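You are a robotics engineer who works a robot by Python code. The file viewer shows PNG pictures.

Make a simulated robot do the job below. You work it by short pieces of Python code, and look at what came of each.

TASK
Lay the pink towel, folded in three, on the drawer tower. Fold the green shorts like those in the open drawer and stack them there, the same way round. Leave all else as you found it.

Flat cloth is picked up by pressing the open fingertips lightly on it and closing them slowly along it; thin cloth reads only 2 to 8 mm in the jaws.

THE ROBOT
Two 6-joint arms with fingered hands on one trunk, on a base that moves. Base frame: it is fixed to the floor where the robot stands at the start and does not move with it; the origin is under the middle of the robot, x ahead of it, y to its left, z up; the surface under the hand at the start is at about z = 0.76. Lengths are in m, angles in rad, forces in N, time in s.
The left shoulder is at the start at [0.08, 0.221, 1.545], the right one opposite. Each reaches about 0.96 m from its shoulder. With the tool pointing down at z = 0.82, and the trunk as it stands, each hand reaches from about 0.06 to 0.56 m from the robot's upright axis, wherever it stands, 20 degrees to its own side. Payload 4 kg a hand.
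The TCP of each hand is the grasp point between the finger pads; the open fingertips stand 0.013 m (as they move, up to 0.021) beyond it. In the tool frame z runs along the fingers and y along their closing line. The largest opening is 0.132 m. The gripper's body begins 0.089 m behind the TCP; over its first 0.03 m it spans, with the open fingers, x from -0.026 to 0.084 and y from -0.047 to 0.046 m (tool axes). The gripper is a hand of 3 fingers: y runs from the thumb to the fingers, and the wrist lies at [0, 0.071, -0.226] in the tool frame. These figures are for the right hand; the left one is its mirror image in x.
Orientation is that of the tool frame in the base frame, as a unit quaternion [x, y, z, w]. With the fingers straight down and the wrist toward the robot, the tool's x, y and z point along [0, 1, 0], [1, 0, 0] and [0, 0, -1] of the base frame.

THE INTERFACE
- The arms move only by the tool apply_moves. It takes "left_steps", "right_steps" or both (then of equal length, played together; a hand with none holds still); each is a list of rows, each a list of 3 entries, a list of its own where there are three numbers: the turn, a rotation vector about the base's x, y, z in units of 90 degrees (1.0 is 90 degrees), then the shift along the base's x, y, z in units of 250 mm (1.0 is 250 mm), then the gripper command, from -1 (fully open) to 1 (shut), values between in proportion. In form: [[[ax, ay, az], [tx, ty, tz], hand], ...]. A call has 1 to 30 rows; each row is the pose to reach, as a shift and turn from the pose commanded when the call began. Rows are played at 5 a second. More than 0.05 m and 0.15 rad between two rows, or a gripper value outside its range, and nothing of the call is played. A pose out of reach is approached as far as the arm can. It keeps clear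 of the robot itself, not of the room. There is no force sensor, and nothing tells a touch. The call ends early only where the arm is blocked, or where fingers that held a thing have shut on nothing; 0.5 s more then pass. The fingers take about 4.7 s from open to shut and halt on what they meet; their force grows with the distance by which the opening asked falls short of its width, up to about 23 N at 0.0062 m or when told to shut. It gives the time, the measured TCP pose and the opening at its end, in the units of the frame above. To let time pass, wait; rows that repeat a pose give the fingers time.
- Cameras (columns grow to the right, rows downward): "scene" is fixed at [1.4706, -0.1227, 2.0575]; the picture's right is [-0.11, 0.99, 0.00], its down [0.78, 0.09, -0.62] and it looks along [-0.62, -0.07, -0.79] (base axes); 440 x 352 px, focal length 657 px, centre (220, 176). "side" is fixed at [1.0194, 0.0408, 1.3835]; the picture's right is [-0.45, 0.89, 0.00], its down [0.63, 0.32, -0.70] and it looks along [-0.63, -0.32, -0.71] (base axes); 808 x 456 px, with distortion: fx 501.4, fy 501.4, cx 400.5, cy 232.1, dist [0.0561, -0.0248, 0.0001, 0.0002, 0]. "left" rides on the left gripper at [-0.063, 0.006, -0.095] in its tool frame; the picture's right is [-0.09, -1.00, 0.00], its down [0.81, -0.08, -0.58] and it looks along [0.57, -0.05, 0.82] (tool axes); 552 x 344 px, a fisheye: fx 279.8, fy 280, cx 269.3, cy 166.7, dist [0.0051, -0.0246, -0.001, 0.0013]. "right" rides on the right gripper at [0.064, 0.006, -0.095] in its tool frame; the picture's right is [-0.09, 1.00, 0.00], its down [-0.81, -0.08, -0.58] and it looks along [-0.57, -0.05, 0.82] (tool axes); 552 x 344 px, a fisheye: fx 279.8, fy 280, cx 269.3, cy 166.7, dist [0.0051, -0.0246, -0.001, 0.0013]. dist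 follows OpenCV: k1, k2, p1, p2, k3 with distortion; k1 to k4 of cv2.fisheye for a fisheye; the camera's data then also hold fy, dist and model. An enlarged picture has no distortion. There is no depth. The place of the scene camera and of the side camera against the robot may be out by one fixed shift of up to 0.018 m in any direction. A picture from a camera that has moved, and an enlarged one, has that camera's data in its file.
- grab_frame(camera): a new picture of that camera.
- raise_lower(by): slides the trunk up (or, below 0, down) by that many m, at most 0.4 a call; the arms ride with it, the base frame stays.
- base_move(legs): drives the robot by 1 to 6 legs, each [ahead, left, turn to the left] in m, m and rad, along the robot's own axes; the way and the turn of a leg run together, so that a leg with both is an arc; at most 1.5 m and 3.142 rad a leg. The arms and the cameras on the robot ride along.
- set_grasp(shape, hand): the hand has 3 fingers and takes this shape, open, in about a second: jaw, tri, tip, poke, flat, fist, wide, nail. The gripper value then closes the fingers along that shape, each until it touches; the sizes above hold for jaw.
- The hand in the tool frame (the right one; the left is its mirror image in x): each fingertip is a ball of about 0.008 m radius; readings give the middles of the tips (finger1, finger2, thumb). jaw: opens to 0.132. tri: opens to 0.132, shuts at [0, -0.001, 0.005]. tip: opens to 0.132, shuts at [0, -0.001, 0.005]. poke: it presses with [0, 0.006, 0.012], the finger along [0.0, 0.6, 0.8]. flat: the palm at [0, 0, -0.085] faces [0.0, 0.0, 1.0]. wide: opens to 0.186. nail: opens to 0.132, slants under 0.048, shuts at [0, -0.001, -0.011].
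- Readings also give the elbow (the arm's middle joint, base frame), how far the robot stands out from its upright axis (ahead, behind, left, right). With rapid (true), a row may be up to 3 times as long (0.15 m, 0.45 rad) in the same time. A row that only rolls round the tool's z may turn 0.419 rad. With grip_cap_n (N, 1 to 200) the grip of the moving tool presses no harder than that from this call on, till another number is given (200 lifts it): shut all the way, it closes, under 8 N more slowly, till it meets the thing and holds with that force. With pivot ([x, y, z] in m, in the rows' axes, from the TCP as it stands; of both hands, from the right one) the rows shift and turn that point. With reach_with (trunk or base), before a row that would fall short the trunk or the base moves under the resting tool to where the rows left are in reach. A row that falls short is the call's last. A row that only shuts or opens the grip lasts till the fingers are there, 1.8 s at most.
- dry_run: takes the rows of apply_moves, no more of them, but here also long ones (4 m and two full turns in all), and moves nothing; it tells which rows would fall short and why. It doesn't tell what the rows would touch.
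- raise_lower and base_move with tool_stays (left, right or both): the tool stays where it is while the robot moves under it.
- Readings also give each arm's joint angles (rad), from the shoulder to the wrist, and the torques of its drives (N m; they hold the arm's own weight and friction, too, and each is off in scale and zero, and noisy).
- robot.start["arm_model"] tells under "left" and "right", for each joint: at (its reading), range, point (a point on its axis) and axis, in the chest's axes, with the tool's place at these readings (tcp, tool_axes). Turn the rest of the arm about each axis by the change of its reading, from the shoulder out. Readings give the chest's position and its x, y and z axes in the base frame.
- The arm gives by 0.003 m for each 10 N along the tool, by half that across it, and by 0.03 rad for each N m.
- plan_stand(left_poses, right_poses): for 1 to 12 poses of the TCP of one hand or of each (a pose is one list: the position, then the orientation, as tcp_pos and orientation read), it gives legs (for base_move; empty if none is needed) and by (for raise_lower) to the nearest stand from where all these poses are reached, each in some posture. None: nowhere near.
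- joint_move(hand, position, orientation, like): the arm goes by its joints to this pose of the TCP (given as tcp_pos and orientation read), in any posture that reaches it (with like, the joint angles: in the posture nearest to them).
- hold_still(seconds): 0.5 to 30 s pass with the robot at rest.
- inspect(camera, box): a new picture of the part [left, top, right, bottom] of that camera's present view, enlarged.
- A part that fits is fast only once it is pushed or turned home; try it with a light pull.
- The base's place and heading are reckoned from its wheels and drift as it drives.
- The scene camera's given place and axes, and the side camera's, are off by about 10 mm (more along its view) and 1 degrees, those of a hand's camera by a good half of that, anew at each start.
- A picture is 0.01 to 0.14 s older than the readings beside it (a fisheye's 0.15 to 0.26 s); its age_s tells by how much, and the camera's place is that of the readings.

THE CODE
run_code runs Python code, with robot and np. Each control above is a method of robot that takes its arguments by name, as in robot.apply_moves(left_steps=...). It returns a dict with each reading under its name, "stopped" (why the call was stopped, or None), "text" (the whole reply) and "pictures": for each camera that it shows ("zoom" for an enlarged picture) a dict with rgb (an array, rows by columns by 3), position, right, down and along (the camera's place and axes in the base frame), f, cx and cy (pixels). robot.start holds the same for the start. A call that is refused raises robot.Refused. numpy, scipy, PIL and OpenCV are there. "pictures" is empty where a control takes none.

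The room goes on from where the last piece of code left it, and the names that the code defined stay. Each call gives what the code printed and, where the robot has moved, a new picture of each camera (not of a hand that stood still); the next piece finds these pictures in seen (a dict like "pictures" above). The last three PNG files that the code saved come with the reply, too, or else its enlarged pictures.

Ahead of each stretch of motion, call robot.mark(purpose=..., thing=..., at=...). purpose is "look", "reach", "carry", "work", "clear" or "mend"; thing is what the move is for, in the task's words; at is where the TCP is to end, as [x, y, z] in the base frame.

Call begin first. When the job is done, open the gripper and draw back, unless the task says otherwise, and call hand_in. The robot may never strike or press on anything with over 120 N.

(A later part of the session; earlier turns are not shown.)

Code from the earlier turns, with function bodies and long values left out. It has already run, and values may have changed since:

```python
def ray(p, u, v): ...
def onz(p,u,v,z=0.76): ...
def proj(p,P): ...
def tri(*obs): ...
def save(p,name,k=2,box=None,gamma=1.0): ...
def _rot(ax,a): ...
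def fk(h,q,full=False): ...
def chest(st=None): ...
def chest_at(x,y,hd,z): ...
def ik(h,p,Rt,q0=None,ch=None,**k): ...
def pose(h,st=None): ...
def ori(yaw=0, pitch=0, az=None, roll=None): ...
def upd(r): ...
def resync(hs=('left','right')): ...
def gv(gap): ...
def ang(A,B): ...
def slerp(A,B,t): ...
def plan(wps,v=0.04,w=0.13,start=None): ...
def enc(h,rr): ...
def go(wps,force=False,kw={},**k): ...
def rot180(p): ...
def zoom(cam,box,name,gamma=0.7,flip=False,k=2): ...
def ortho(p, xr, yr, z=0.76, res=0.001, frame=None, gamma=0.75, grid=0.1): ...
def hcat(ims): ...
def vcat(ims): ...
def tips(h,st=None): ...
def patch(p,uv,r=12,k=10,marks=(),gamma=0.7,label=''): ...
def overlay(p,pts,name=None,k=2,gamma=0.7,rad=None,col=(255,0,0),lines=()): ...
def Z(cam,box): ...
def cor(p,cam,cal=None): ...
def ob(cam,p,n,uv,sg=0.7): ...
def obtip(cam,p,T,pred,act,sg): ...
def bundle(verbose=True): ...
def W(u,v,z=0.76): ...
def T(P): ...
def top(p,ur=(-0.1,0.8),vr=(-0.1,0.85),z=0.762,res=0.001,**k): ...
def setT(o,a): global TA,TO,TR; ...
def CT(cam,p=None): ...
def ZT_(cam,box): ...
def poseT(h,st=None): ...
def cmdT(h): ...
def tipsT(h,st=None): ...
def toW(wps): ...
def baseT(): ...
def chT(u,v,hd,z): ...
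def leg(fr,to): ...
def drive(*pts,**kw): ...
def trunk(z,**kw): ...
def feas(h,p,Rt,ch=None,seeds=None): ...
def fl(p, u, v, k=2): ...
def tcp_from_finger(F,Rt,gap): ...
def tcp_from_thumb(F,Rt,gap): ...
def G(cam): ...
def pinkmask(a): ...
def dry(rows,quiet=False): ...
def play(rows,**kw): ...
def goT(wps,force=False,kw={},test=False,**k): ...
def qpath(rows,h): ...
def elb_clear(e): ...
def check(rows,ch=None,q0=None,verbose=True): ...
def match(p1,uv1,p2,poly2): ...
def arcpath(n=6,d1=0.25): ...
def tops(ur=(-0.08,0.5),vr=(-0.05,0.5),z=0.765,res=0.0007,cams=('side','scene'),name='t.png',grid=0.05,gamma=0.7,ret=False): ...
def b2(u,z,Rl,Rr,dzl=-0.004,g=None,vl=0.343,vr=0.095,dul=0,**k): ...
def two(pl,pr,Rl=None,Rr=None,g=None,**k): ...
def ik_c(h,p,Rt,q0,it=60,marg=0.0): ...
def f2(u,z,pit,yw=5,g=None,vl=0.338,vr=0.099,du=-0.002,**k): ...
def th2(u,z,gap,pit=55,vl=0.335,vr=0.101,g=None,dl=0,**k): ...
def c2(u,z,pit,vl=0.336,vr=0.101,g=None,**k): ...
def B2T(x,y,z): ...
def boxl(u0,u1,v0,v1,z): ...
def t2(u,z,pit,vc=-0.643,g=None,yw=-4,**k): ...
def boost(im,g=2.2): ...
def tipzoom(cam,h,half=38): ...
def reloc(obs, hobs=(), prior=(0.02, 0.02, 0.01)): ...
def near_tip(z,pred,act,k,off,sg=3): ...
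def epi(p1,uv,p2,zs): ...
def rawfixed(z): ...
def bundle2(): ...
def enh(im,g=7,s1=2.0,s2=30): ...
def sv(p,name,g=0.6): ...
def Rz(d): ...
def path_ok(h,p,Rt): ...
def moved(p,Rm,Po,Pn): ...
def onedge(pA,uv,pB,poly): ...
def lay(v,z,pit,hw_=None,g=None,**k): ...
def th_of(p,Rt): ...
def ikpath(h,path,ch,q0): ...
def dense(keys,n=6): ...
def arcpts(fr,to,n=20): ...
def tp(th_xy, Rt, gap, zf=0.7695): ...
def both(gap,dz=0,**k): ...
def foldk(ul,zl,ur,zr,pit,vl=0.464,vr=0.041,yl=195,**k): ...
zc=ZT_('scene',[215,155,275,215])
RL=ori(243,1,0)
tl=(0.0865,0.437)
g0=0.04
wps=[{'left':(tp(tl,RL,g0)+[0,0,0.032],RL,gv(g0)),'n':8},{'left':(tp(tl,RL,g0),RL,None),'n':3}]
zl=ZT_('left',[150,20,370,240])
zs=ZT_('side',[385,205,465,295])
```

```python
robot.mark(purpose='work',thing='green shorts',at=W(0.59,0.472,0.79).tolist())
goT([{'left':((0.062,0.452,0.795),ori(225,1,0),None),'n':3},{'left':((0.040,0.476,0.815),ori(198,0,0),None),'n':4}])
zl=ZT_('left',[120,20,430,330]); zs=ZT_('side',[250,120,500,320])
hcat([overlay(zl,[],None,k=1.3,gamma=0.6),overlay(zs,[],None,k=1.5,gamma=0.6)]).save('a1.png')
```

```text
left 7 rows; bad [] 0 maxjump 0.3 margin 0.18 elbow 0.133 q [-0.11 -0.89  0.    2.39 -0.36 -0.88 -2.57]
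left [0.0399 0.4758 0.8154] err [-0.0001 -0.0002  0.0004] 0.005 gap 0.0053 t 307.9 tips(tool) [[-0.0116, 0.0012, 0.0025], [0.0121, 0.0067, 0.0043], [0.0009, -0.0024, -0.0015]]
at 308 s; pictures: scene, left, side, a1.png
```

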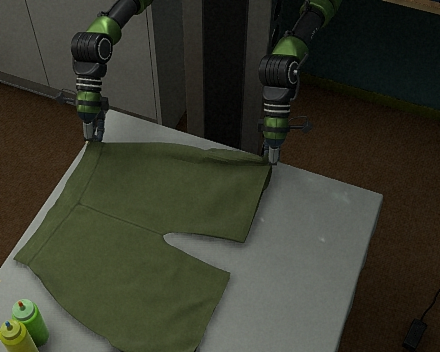

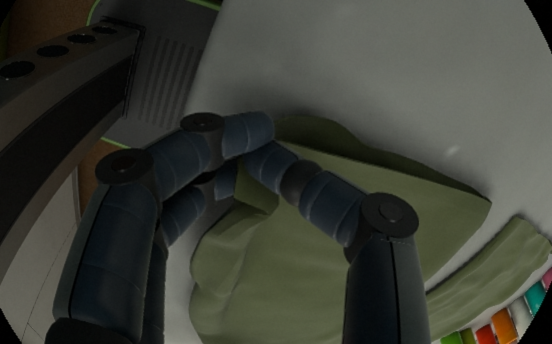

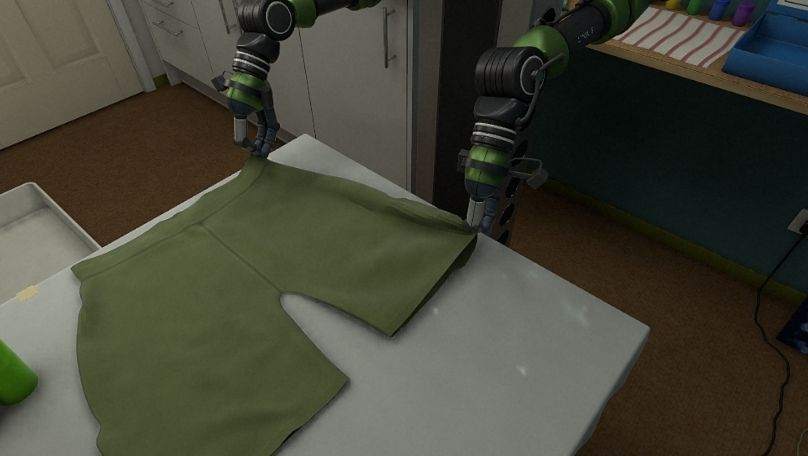

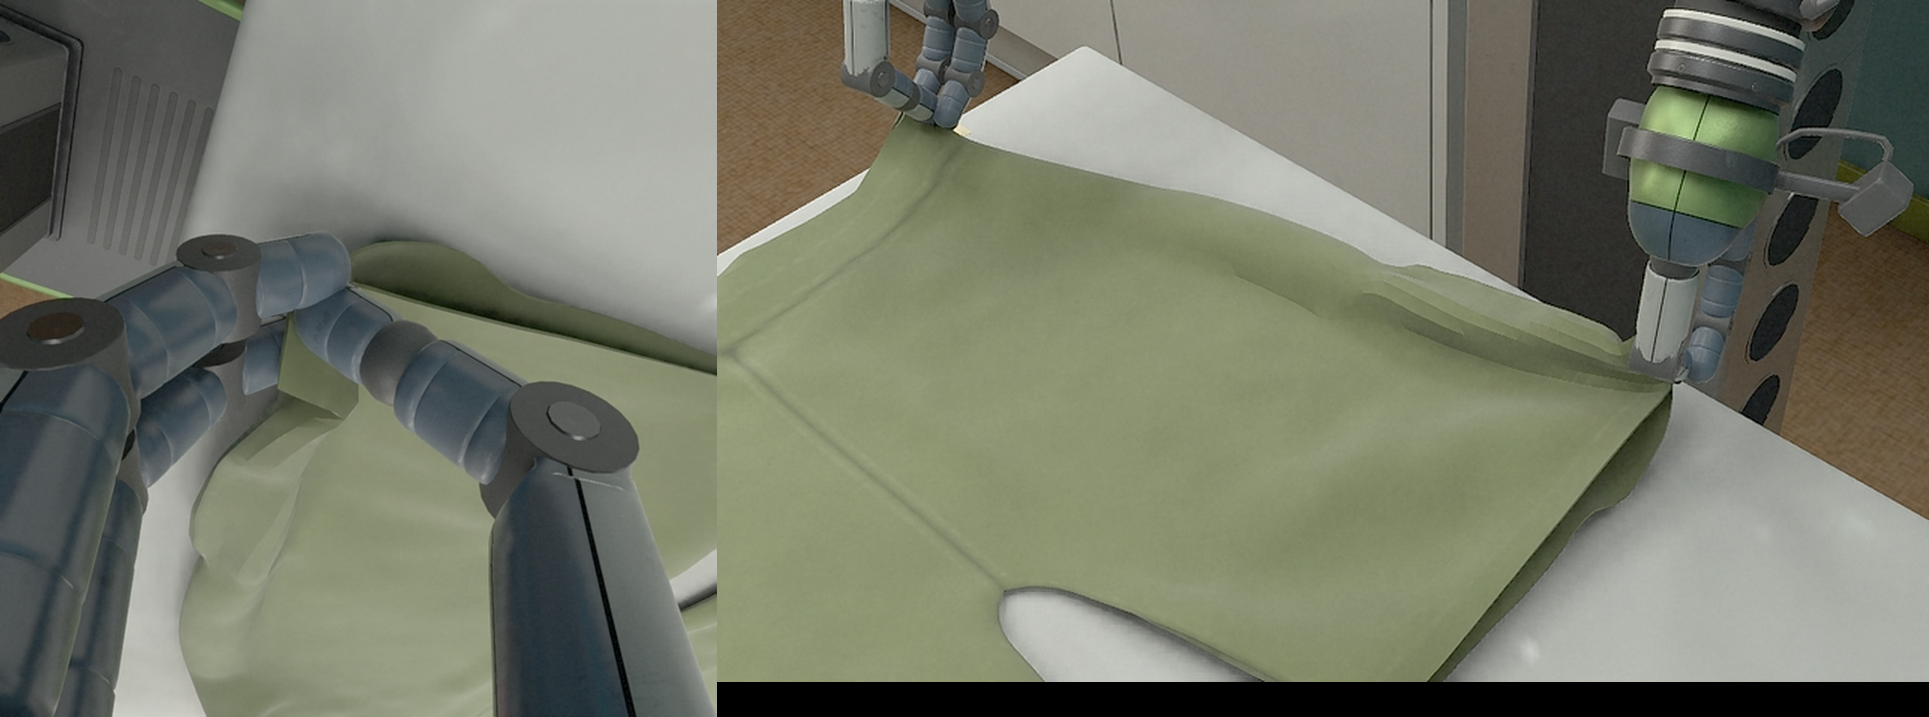

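```python
def foldk(ul,zl,ur,zr,pl_,pr_,vl=0.474,vr=0.038,yl=196,g=None,**k): return two((ul,vl,zl),(ur,vr,zr),ori(yl,pl_,0),ori(194,pr_,0),g,**k)
up=[foldk(0.17,0.925,0.20,0.868,-8,3,n=5),foldk(0.27,1.005,0.272,0.918,-2,5,n=4),foldk(0.335,1.015,0.322,0.93,4,7,n=2)]
dn=[foldk(0.45,0.91,0.405,0.865,10,10,n=5),foldk(0.572,0.795,0.49,0.79,14,12,n=5)]
goT(up+dn,test=True)
goT(up)
zs=ZT_('side',[100,100,480,456]); zc=ZT_('scene',[20,100,280,352])
hcat([overlay(zs,[],None,k=1.2,gamma=0.6),overlay(zc,[],None,k=2,gamma=0.6)]).save('a1.png')
```

```text
left 21 rows; bad [] 0 maxjump 0.2 margin 0.05 elbow 0.107 q [-0.01  0.49  0.    1.01 -0.34 -0.61 -2.64]
right 21 rows; bad [] 0 maxjump 0.11 margin 0.09 elbow 0.096 q [-0.01  0.26  0.    1.36  0.23 -0.74  2.78]
DRY: every row is in reach
left 11 rows; bad [] 0 maxjump 0.17 margin 0.05 elbow 0.107 q [-0.02  0.15  0.    2.26 -0.2  -1.67 -2.93]
right 11 rows; bad [] 0 maxjump 0.07 margin 0.09 elbow 0.096 q [-0.01 -0.05  0.    2.19  0.16 -1.34  2.92]
left [0.3365 0.4735 1.0143] err [ 0.0015 -0.0005 -0.0007] 0.002 gap 0.0053 t 311.3 tips(tool) [[-0.0116, 0.0012, 0.0025], [0.0121, 0.0067, 0.0043], [0.0009, -0.0024, -0.0015]]
right [0.3229 0.038  0.9291] err [ 0.0009 -0.     -0.0009] 0.006 gap 0.004 t 311.3 tips(tool) [[0.0121, 0.0076, 0.0045], [-0.0125, 0.0029, 0.0022], [0.0005, -0.0017, -0.0014]]
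at 312 s; pictures: scene, right, left, side, a1.png
```

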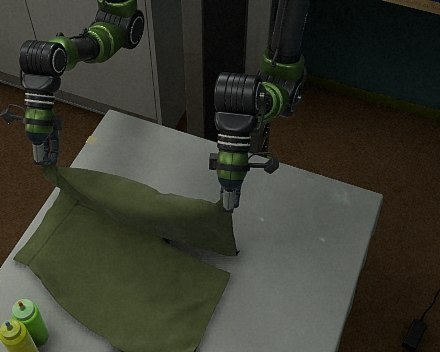

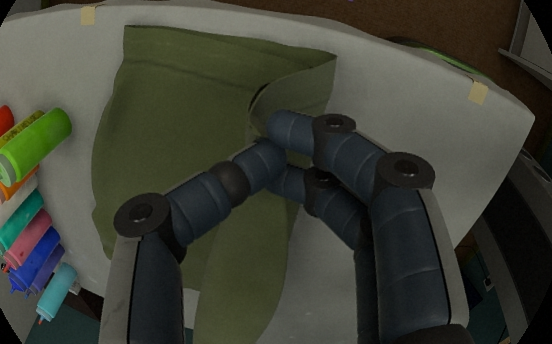

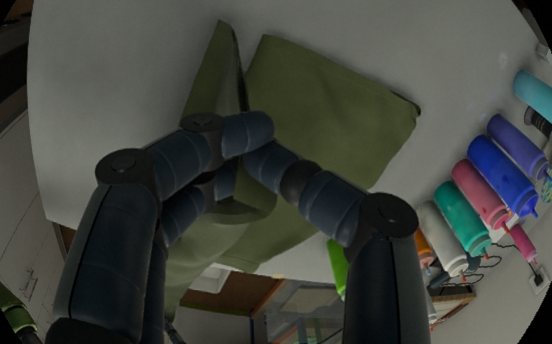

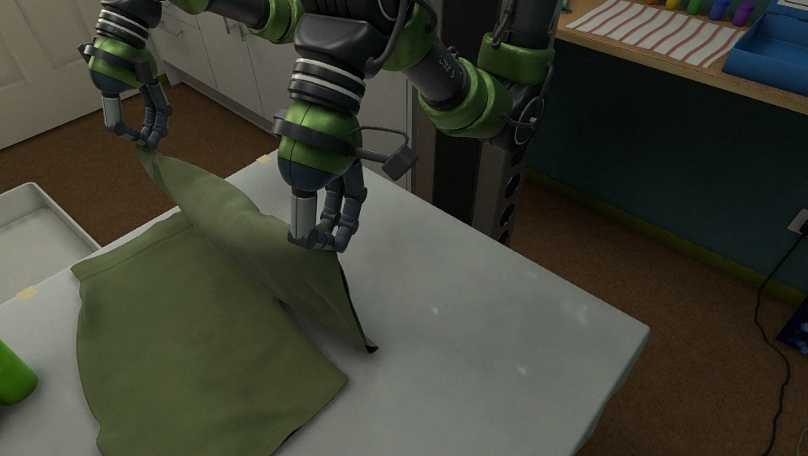

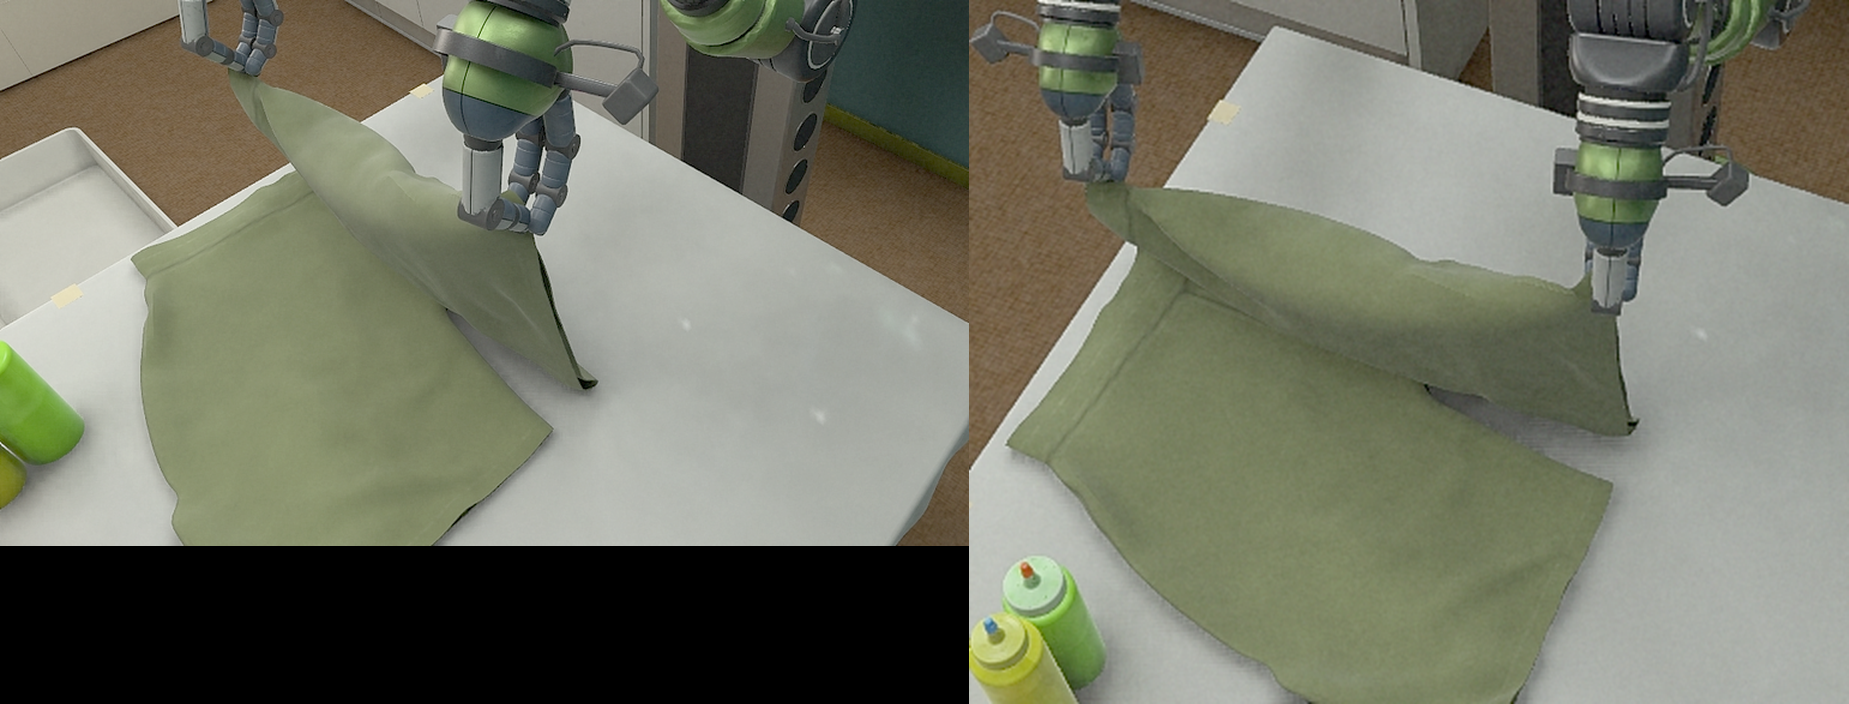

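```python
print('inner corner',tri((zs,591/1.2,389/1.2),(zc,(1631-969)/2,435/2)), tri((zs,597/1.2,381/1.2),(zc,(1639-969)/2,421/2)))
print('lower inner',tri((zs,552/1.2,429/1.2),(zc,(1612-969)/2,483/2)))
print('crotch',tri((zs,447/1.2,308/1.2),(zc,(1426-969)/2,386/2)))
print('W1',tri((zs,132/1.2,258/1.2),(zc,(1007-969)/2,445/2)))
gr=G('right'); gl=G('left')
hcat([ortho(gr,(0.2,0.66),(-0.03,0.3),0.766,0.0006,grid=0.05),ortho(gl,(0.2,0.66),(0.25,0.58),0.768,0.0006,grid=0.05)]).save('a1.png')
```

```text
inner corner (array([0.2954, 0.4848, 0.7598]), [0.0012, 0.0012]) (array([0.2916, 0.4899, 0.7767]), [0.0002, 0.0002])
lower inner (array([0.3477, 0.4884, 0.766 ]), [0.0002, 0.0002])
crotch (array([0.3196, 0.3103, 0.7595]), [0.0023, 0.0023])
W1 (array([0.5015, 0.0211, 0.7699]), [0.0008, 0.0008])
at 312 s; pictures: a1.png
```

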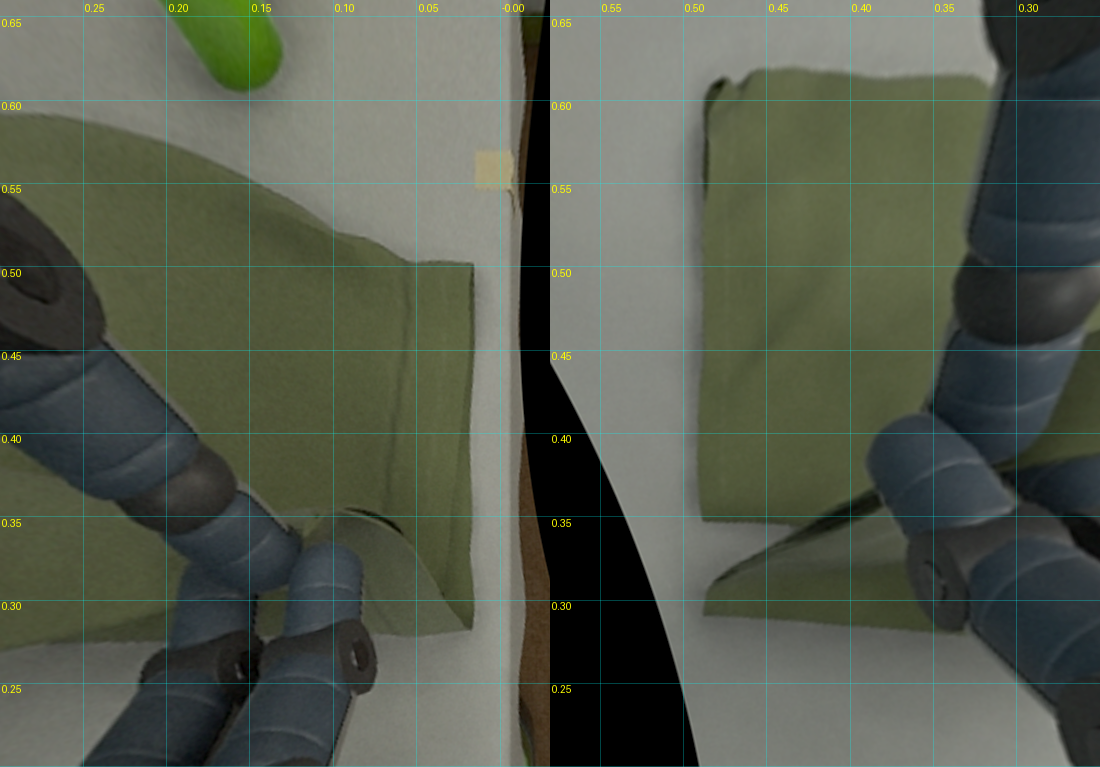

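```python
dn=[foldk(0.398,1.007,0.361,0.936,8,8,n=2),foldk(0.487,0.967,0.42,0.903,12,10,n=3),foldk(0.545,0.903,0.459,0.863,14,11,n=3),foldk(0.574,0.84,0.482,0.822,14,12,n=3),foldk(0.582,0.803,0.489,0.797,14,12,n=2)]
goT(dn)
tops((0.2,0.72),(-0.04,0.60),0.77,0.0007)
zl=ZT_('left',[100,10,460,344]); zr=ZT_('right',[100,10,460,344])
hcat([overlay(zl,[],None,k=1.6,gamma=0.6),overlay(zr,[],None,k=1.6,gamma=0.6)]).save('a1.png')
```

```text
left 13 rows; bad [] 0 maxjump 0.11 margin 0.09 elbow 0.258 q [-0.01  0.51  0.    1.   -0.33 -0.62 -2.65]
right 13 rows; bad [] 0 maxjump 0.08 margin 0.09 elbow 0.192 q [-0.01  0.25  0.    1.4   0.23 -0.77  2.79]
left [0.5816 0.4742 0.8026] err [-0.0004  0.0002 -0.0004] 0.003 gap 0.0053 t 315.8 tips(tool) [[-0.0116, 0.0012, 0.0025], [0.0121, 0.0067, 0.0043], [0.0009, -0.0024, -0.0015]]
right [0.4889 0.0375 0.7963] err [-0.0001 -0.0005 -0.0007] 0.006 gap 0.004 t 315.8 tips(tool) [[0.0121, 0.0076, 0.0045], [-0.0125, 0.0029, 0.0022], [0.0005, -0.0017, -0.0014]]
at 316 s; pictures: scene, right, left, side, t.png, a1.png
```

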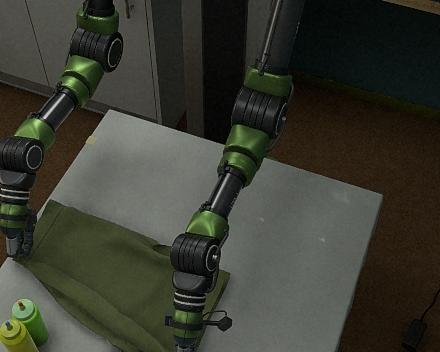

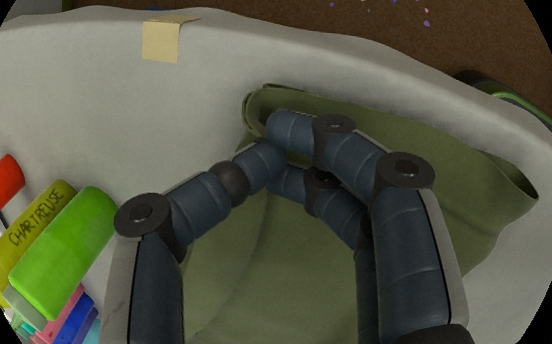

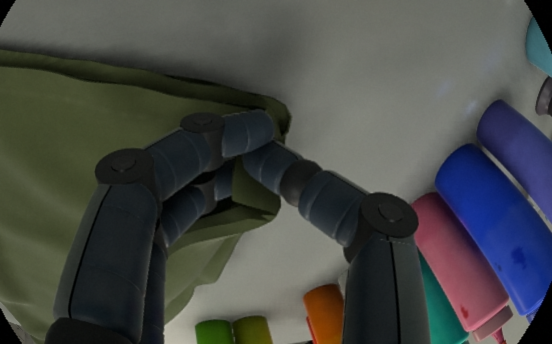

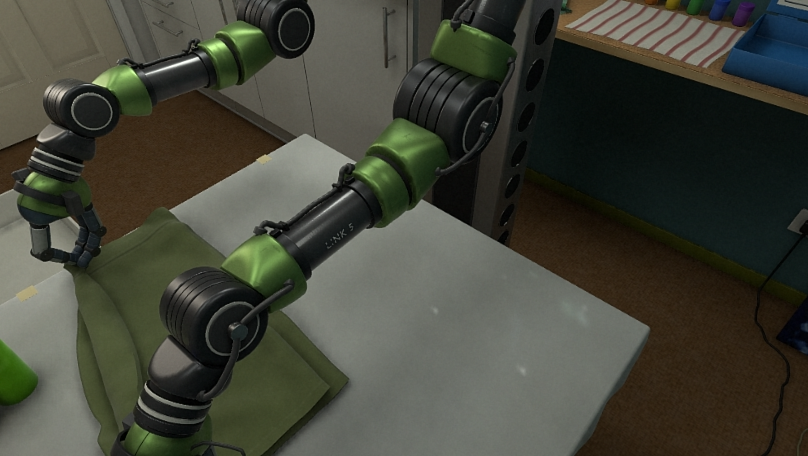

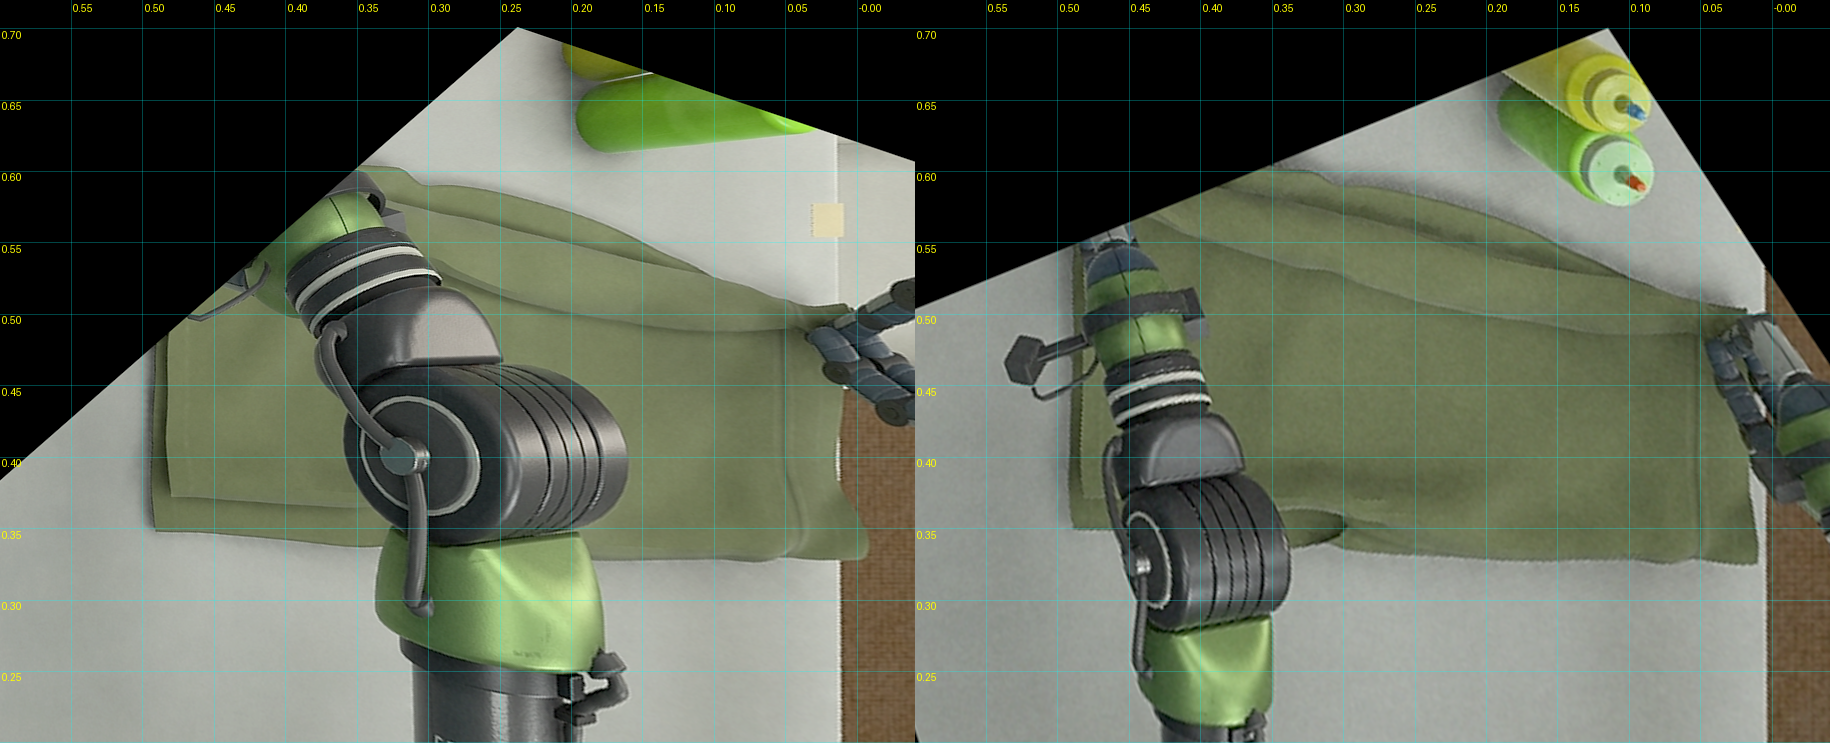

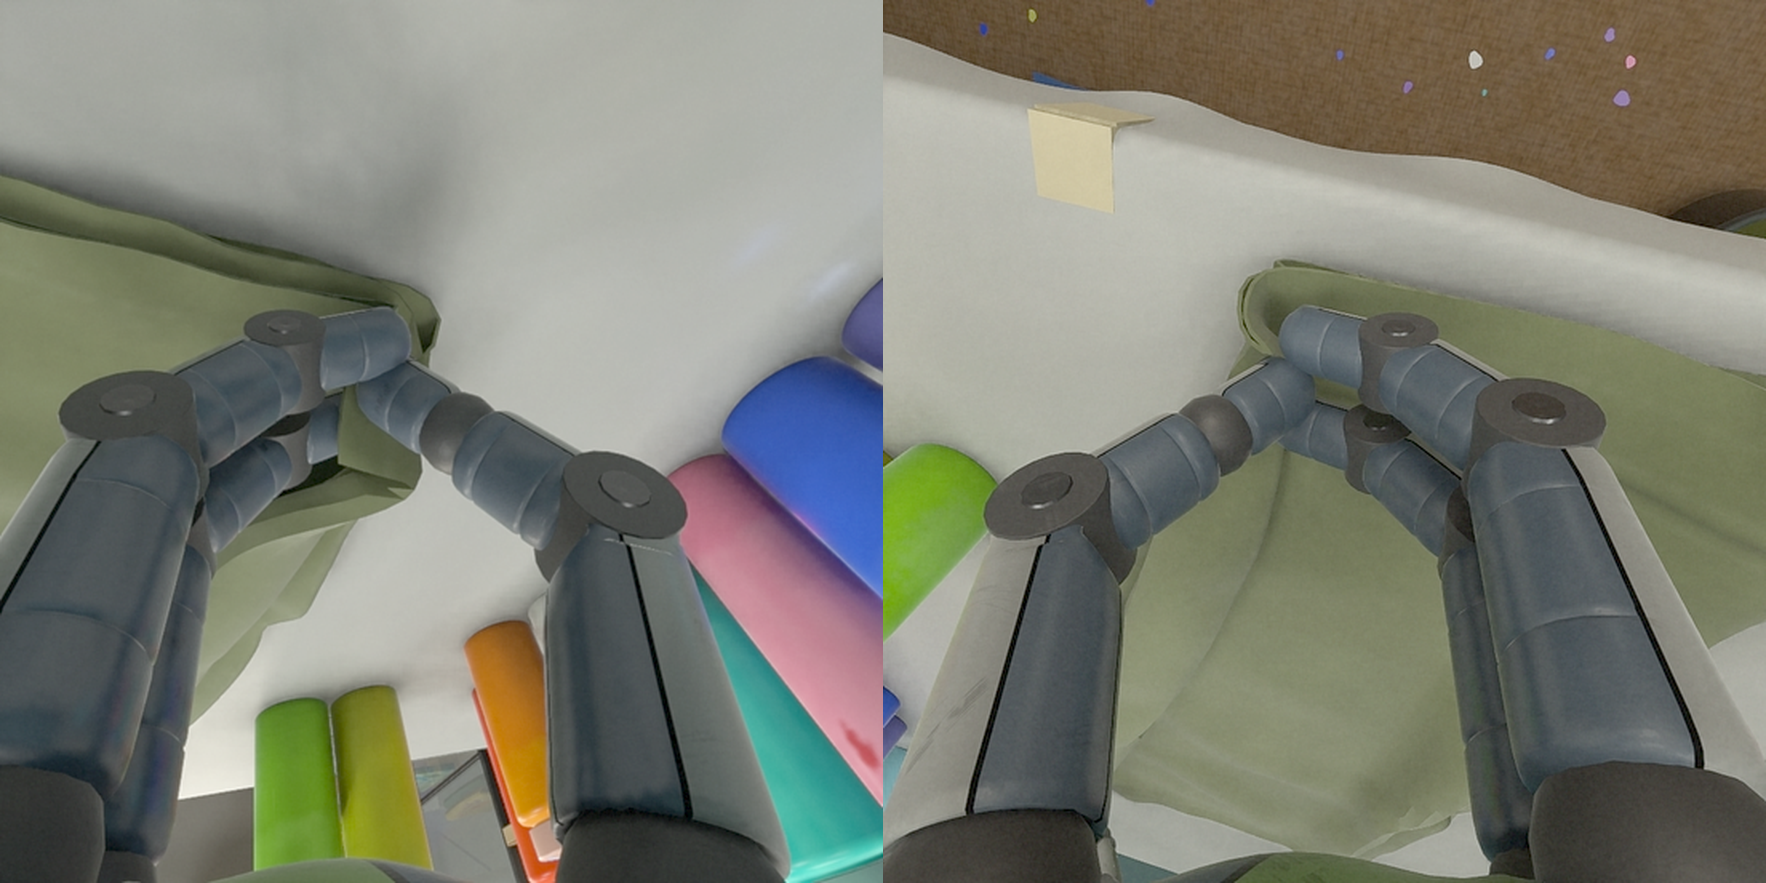

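```python
robot.mark(purpose='mend',thing='green shorts',at=W(0.56,0.474,0.795).tolist())
up=[foldk(0.52,0.91,0.445,0.865,12,10,n=3),foldk(0.43,0.985,0.385,0.915,8,8,n=3),foldk(0.36,1.012,0.335,0.93,4,7,n=2)]
goT(up)
zs=ZT_('side',[100,100,480,456]); zc=ZT_('scene',[20,100,280,352])
hcat([overlay(zs,[],None,k=1.2,gamma=0.6),overlay(zc,[],None,k=2,gamma=0.6)]).save('a1.png')
gr=G('right'); gl=G('left')
hcat([ortho(gr,(0.2,0.66),(-0.03,0.3),0.766,0.0006,grid=0.05),ortho(gl,(0.2,0.66),(0.25,0.58),0.768,0.0006,grid=0.05)]).save('a2.png')
```

```text
left 9 rows; bad [] 0 maxjump 0.15 margin 0.08 elbow 0.261 q [-0.02  0.19  0.    2.2  -0.19 -1.64 -2.92]
right 9 rows; bad [] 0 maxjump 0.1 margin 0.09 elbow 0.187 q [-0.01 -0.03  0.    2.17  0.16 -1.33  2.92]
left [0.3605 0.4742 1.0117] err [ 0.0005  0.0002 -0.0003] 0.003 gap 0.0053 t 318.5 tips(tool) [[-0.0116, 0.0012, 0.0025], [0.0121, 0.0067, 0.0043], [0.0009, -0.0024, -0.0015]]
right [0.3352 0.0377 0.9294] err [ 0.0002 -0.0003 -0.0006] 0.004 gap 0.004 t 318.5 tips(tool) [[0.0121, 0.0076, 0.0045], [-0.0125, 0.0029, 0.0022], [0.0005, -0.0017, -0.0014]]
at 320 s; pictures: scene, right, left, side, a1.png, a2.png
```

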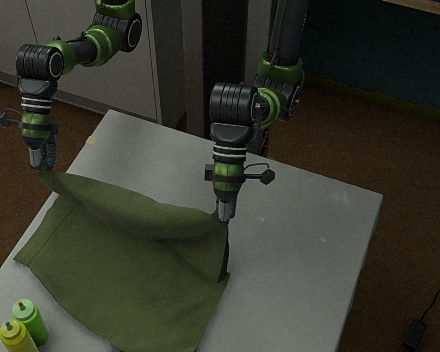

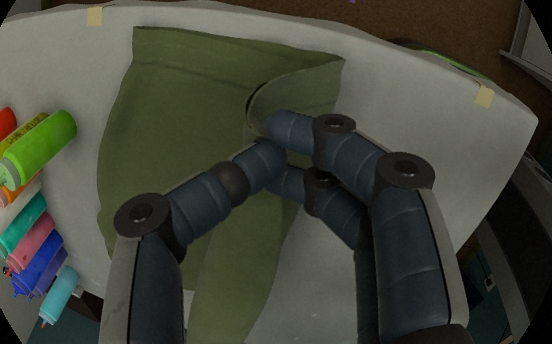

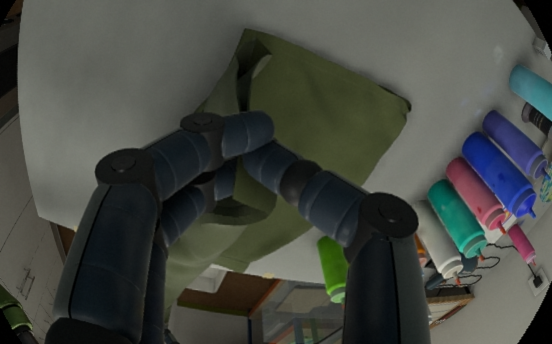

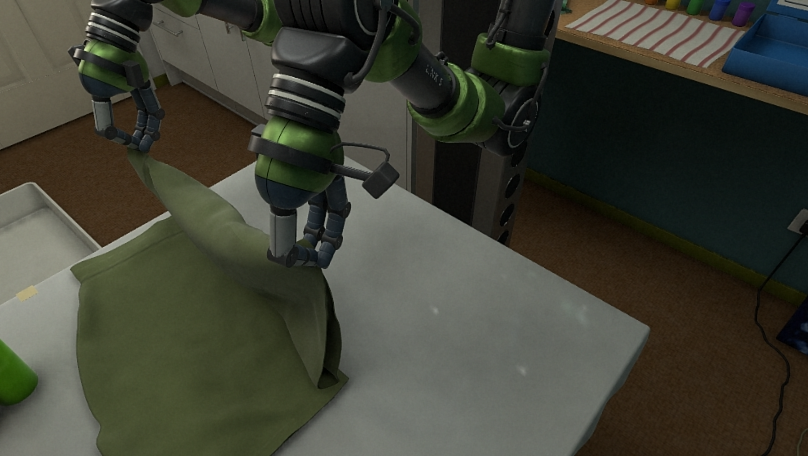

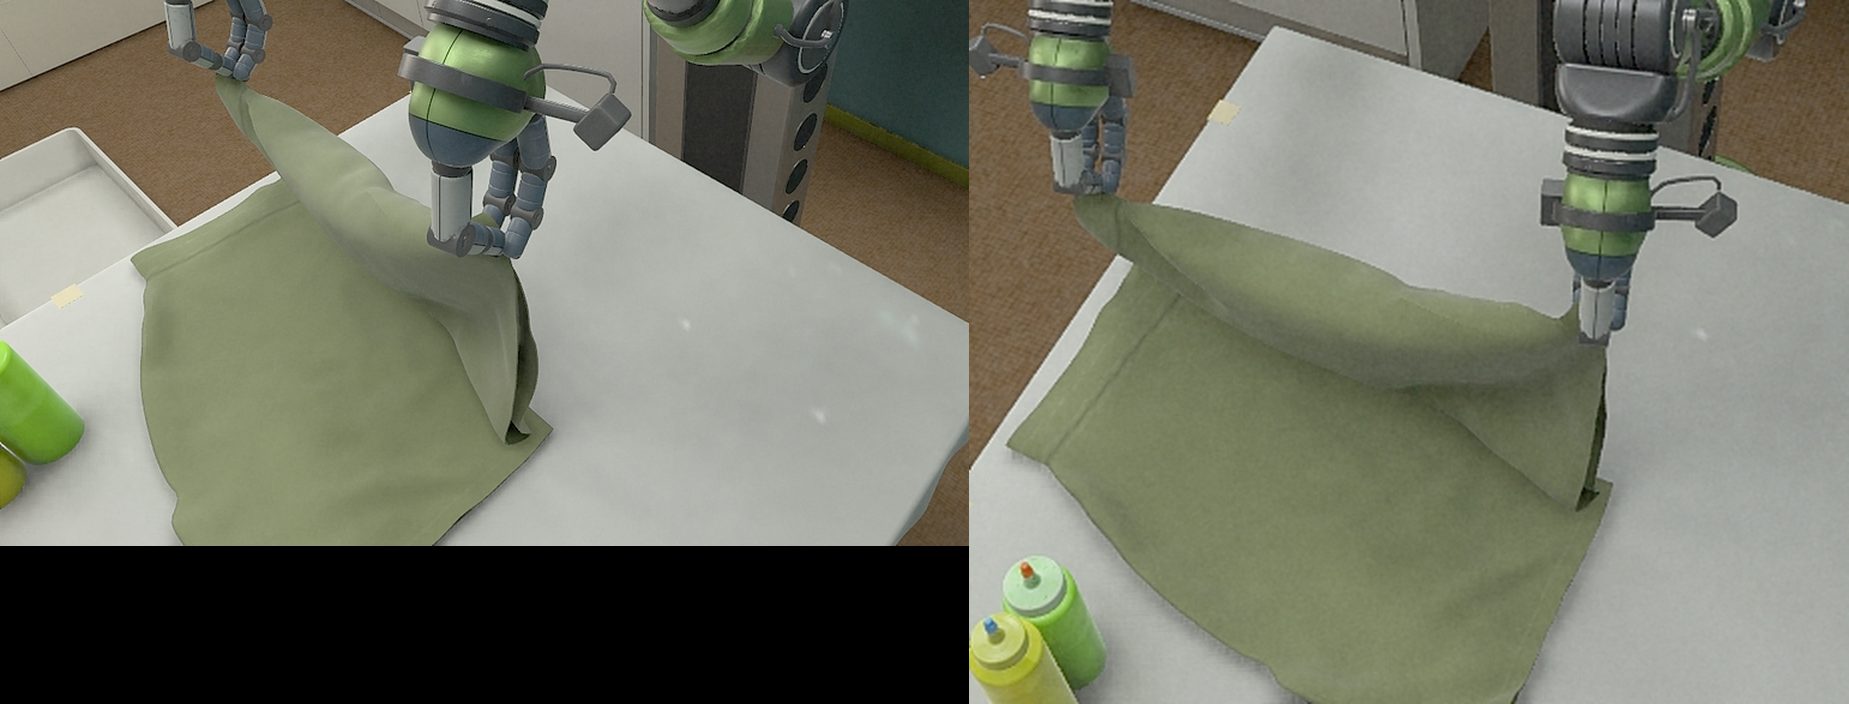

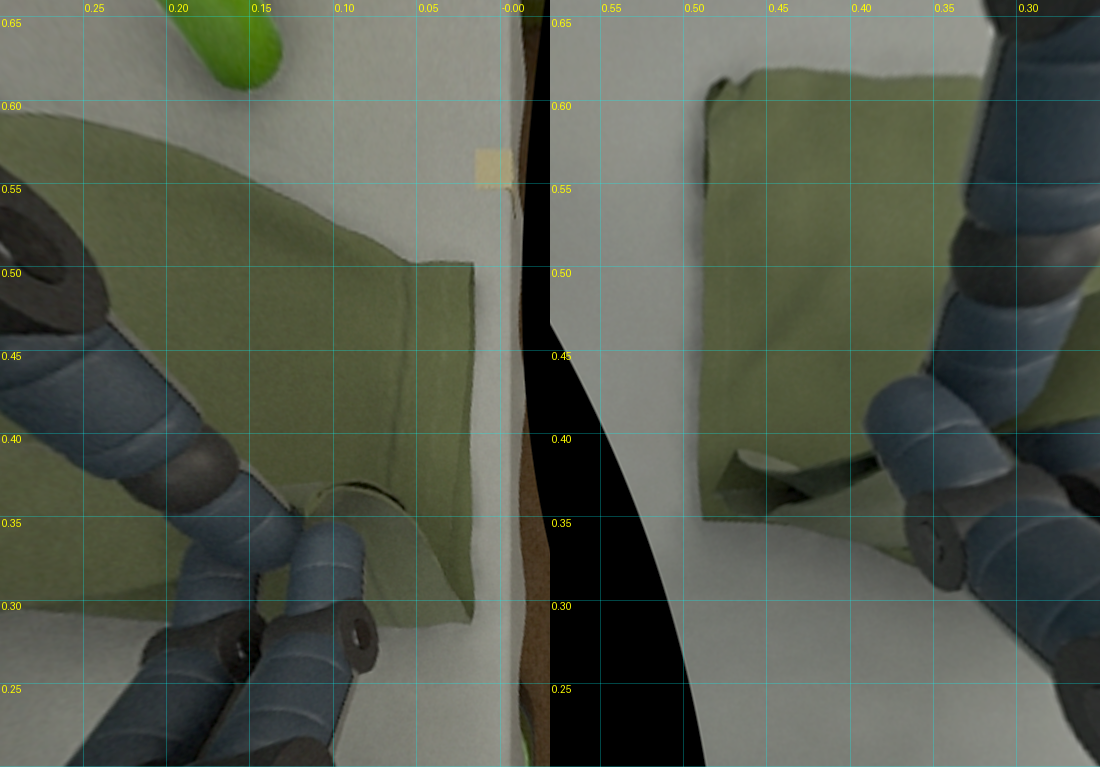

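```python
dn=[foldk(0.332,1.03,0.32,0.932,3,7,n=2),foldk(0.345,1.022,0.328,0.93,4,7,n=1),foldk(0.407,0.995,0.368,0.92,8,8,n=2),foldk(0.484,0.942,0.418,0.883,11,9,n=3),foldk(0.528,0.879,0.448,0.843,12,9,n=3),foldk(0.55,0.826,0.462,0.81,11,8,n=2),foldk(0.558,0.797,0.468,0.791,9,6,n=2)]
goT(dn)
tops((0.2,0.72),(-0.04,0.60),0.77,0.0007)
zl=ZT_('left',[100,10,460,344]); zr=ZT_('right',[100,10,460,344])
hcat([overlay(zl,[],None,k=1.6,gamma=0.6),overlay(zr,[],None,k=1.6,gamma=0.6)]).save('a1.png')
```

```text
left 15 rows; bad [] 0 maxjump 0.13 margin 0.06 elbow 0.257 q [-0.01  0.49  0.    1.05 -0.29 -0.73 -2.7 ]
right 15 rows; bad [] 0 maxjump 0.08 margin 0.08 elbow 0.176 q [-0.01  0.25  0.    1.41  0.2  -0.88  2.82]
left [0.5584 0.4742 0.7968] err [ 0.0004  0.0002 -0.0002] 0.005 gap 0.0053 t 323.6 tips(tool) [[-0.0116, 0.0012, 0.0025], [0.0121, 0.0067, 0.0043], [0.0009, -0.0024, -0.0015]]
right [0.468  0.038  0.7906] err [ 0.     -0.     -0.0004] 0.003 gap 0.004 t 323.6 tips(tool) [[0.0121, 0.0076, 0.0045], [-0.0124, 0.0017, 0.0029], [0.0005, -0.0017, -0.0014]]
at 324 s; pictures: scene, right, left, side, t.png, a1.png
```

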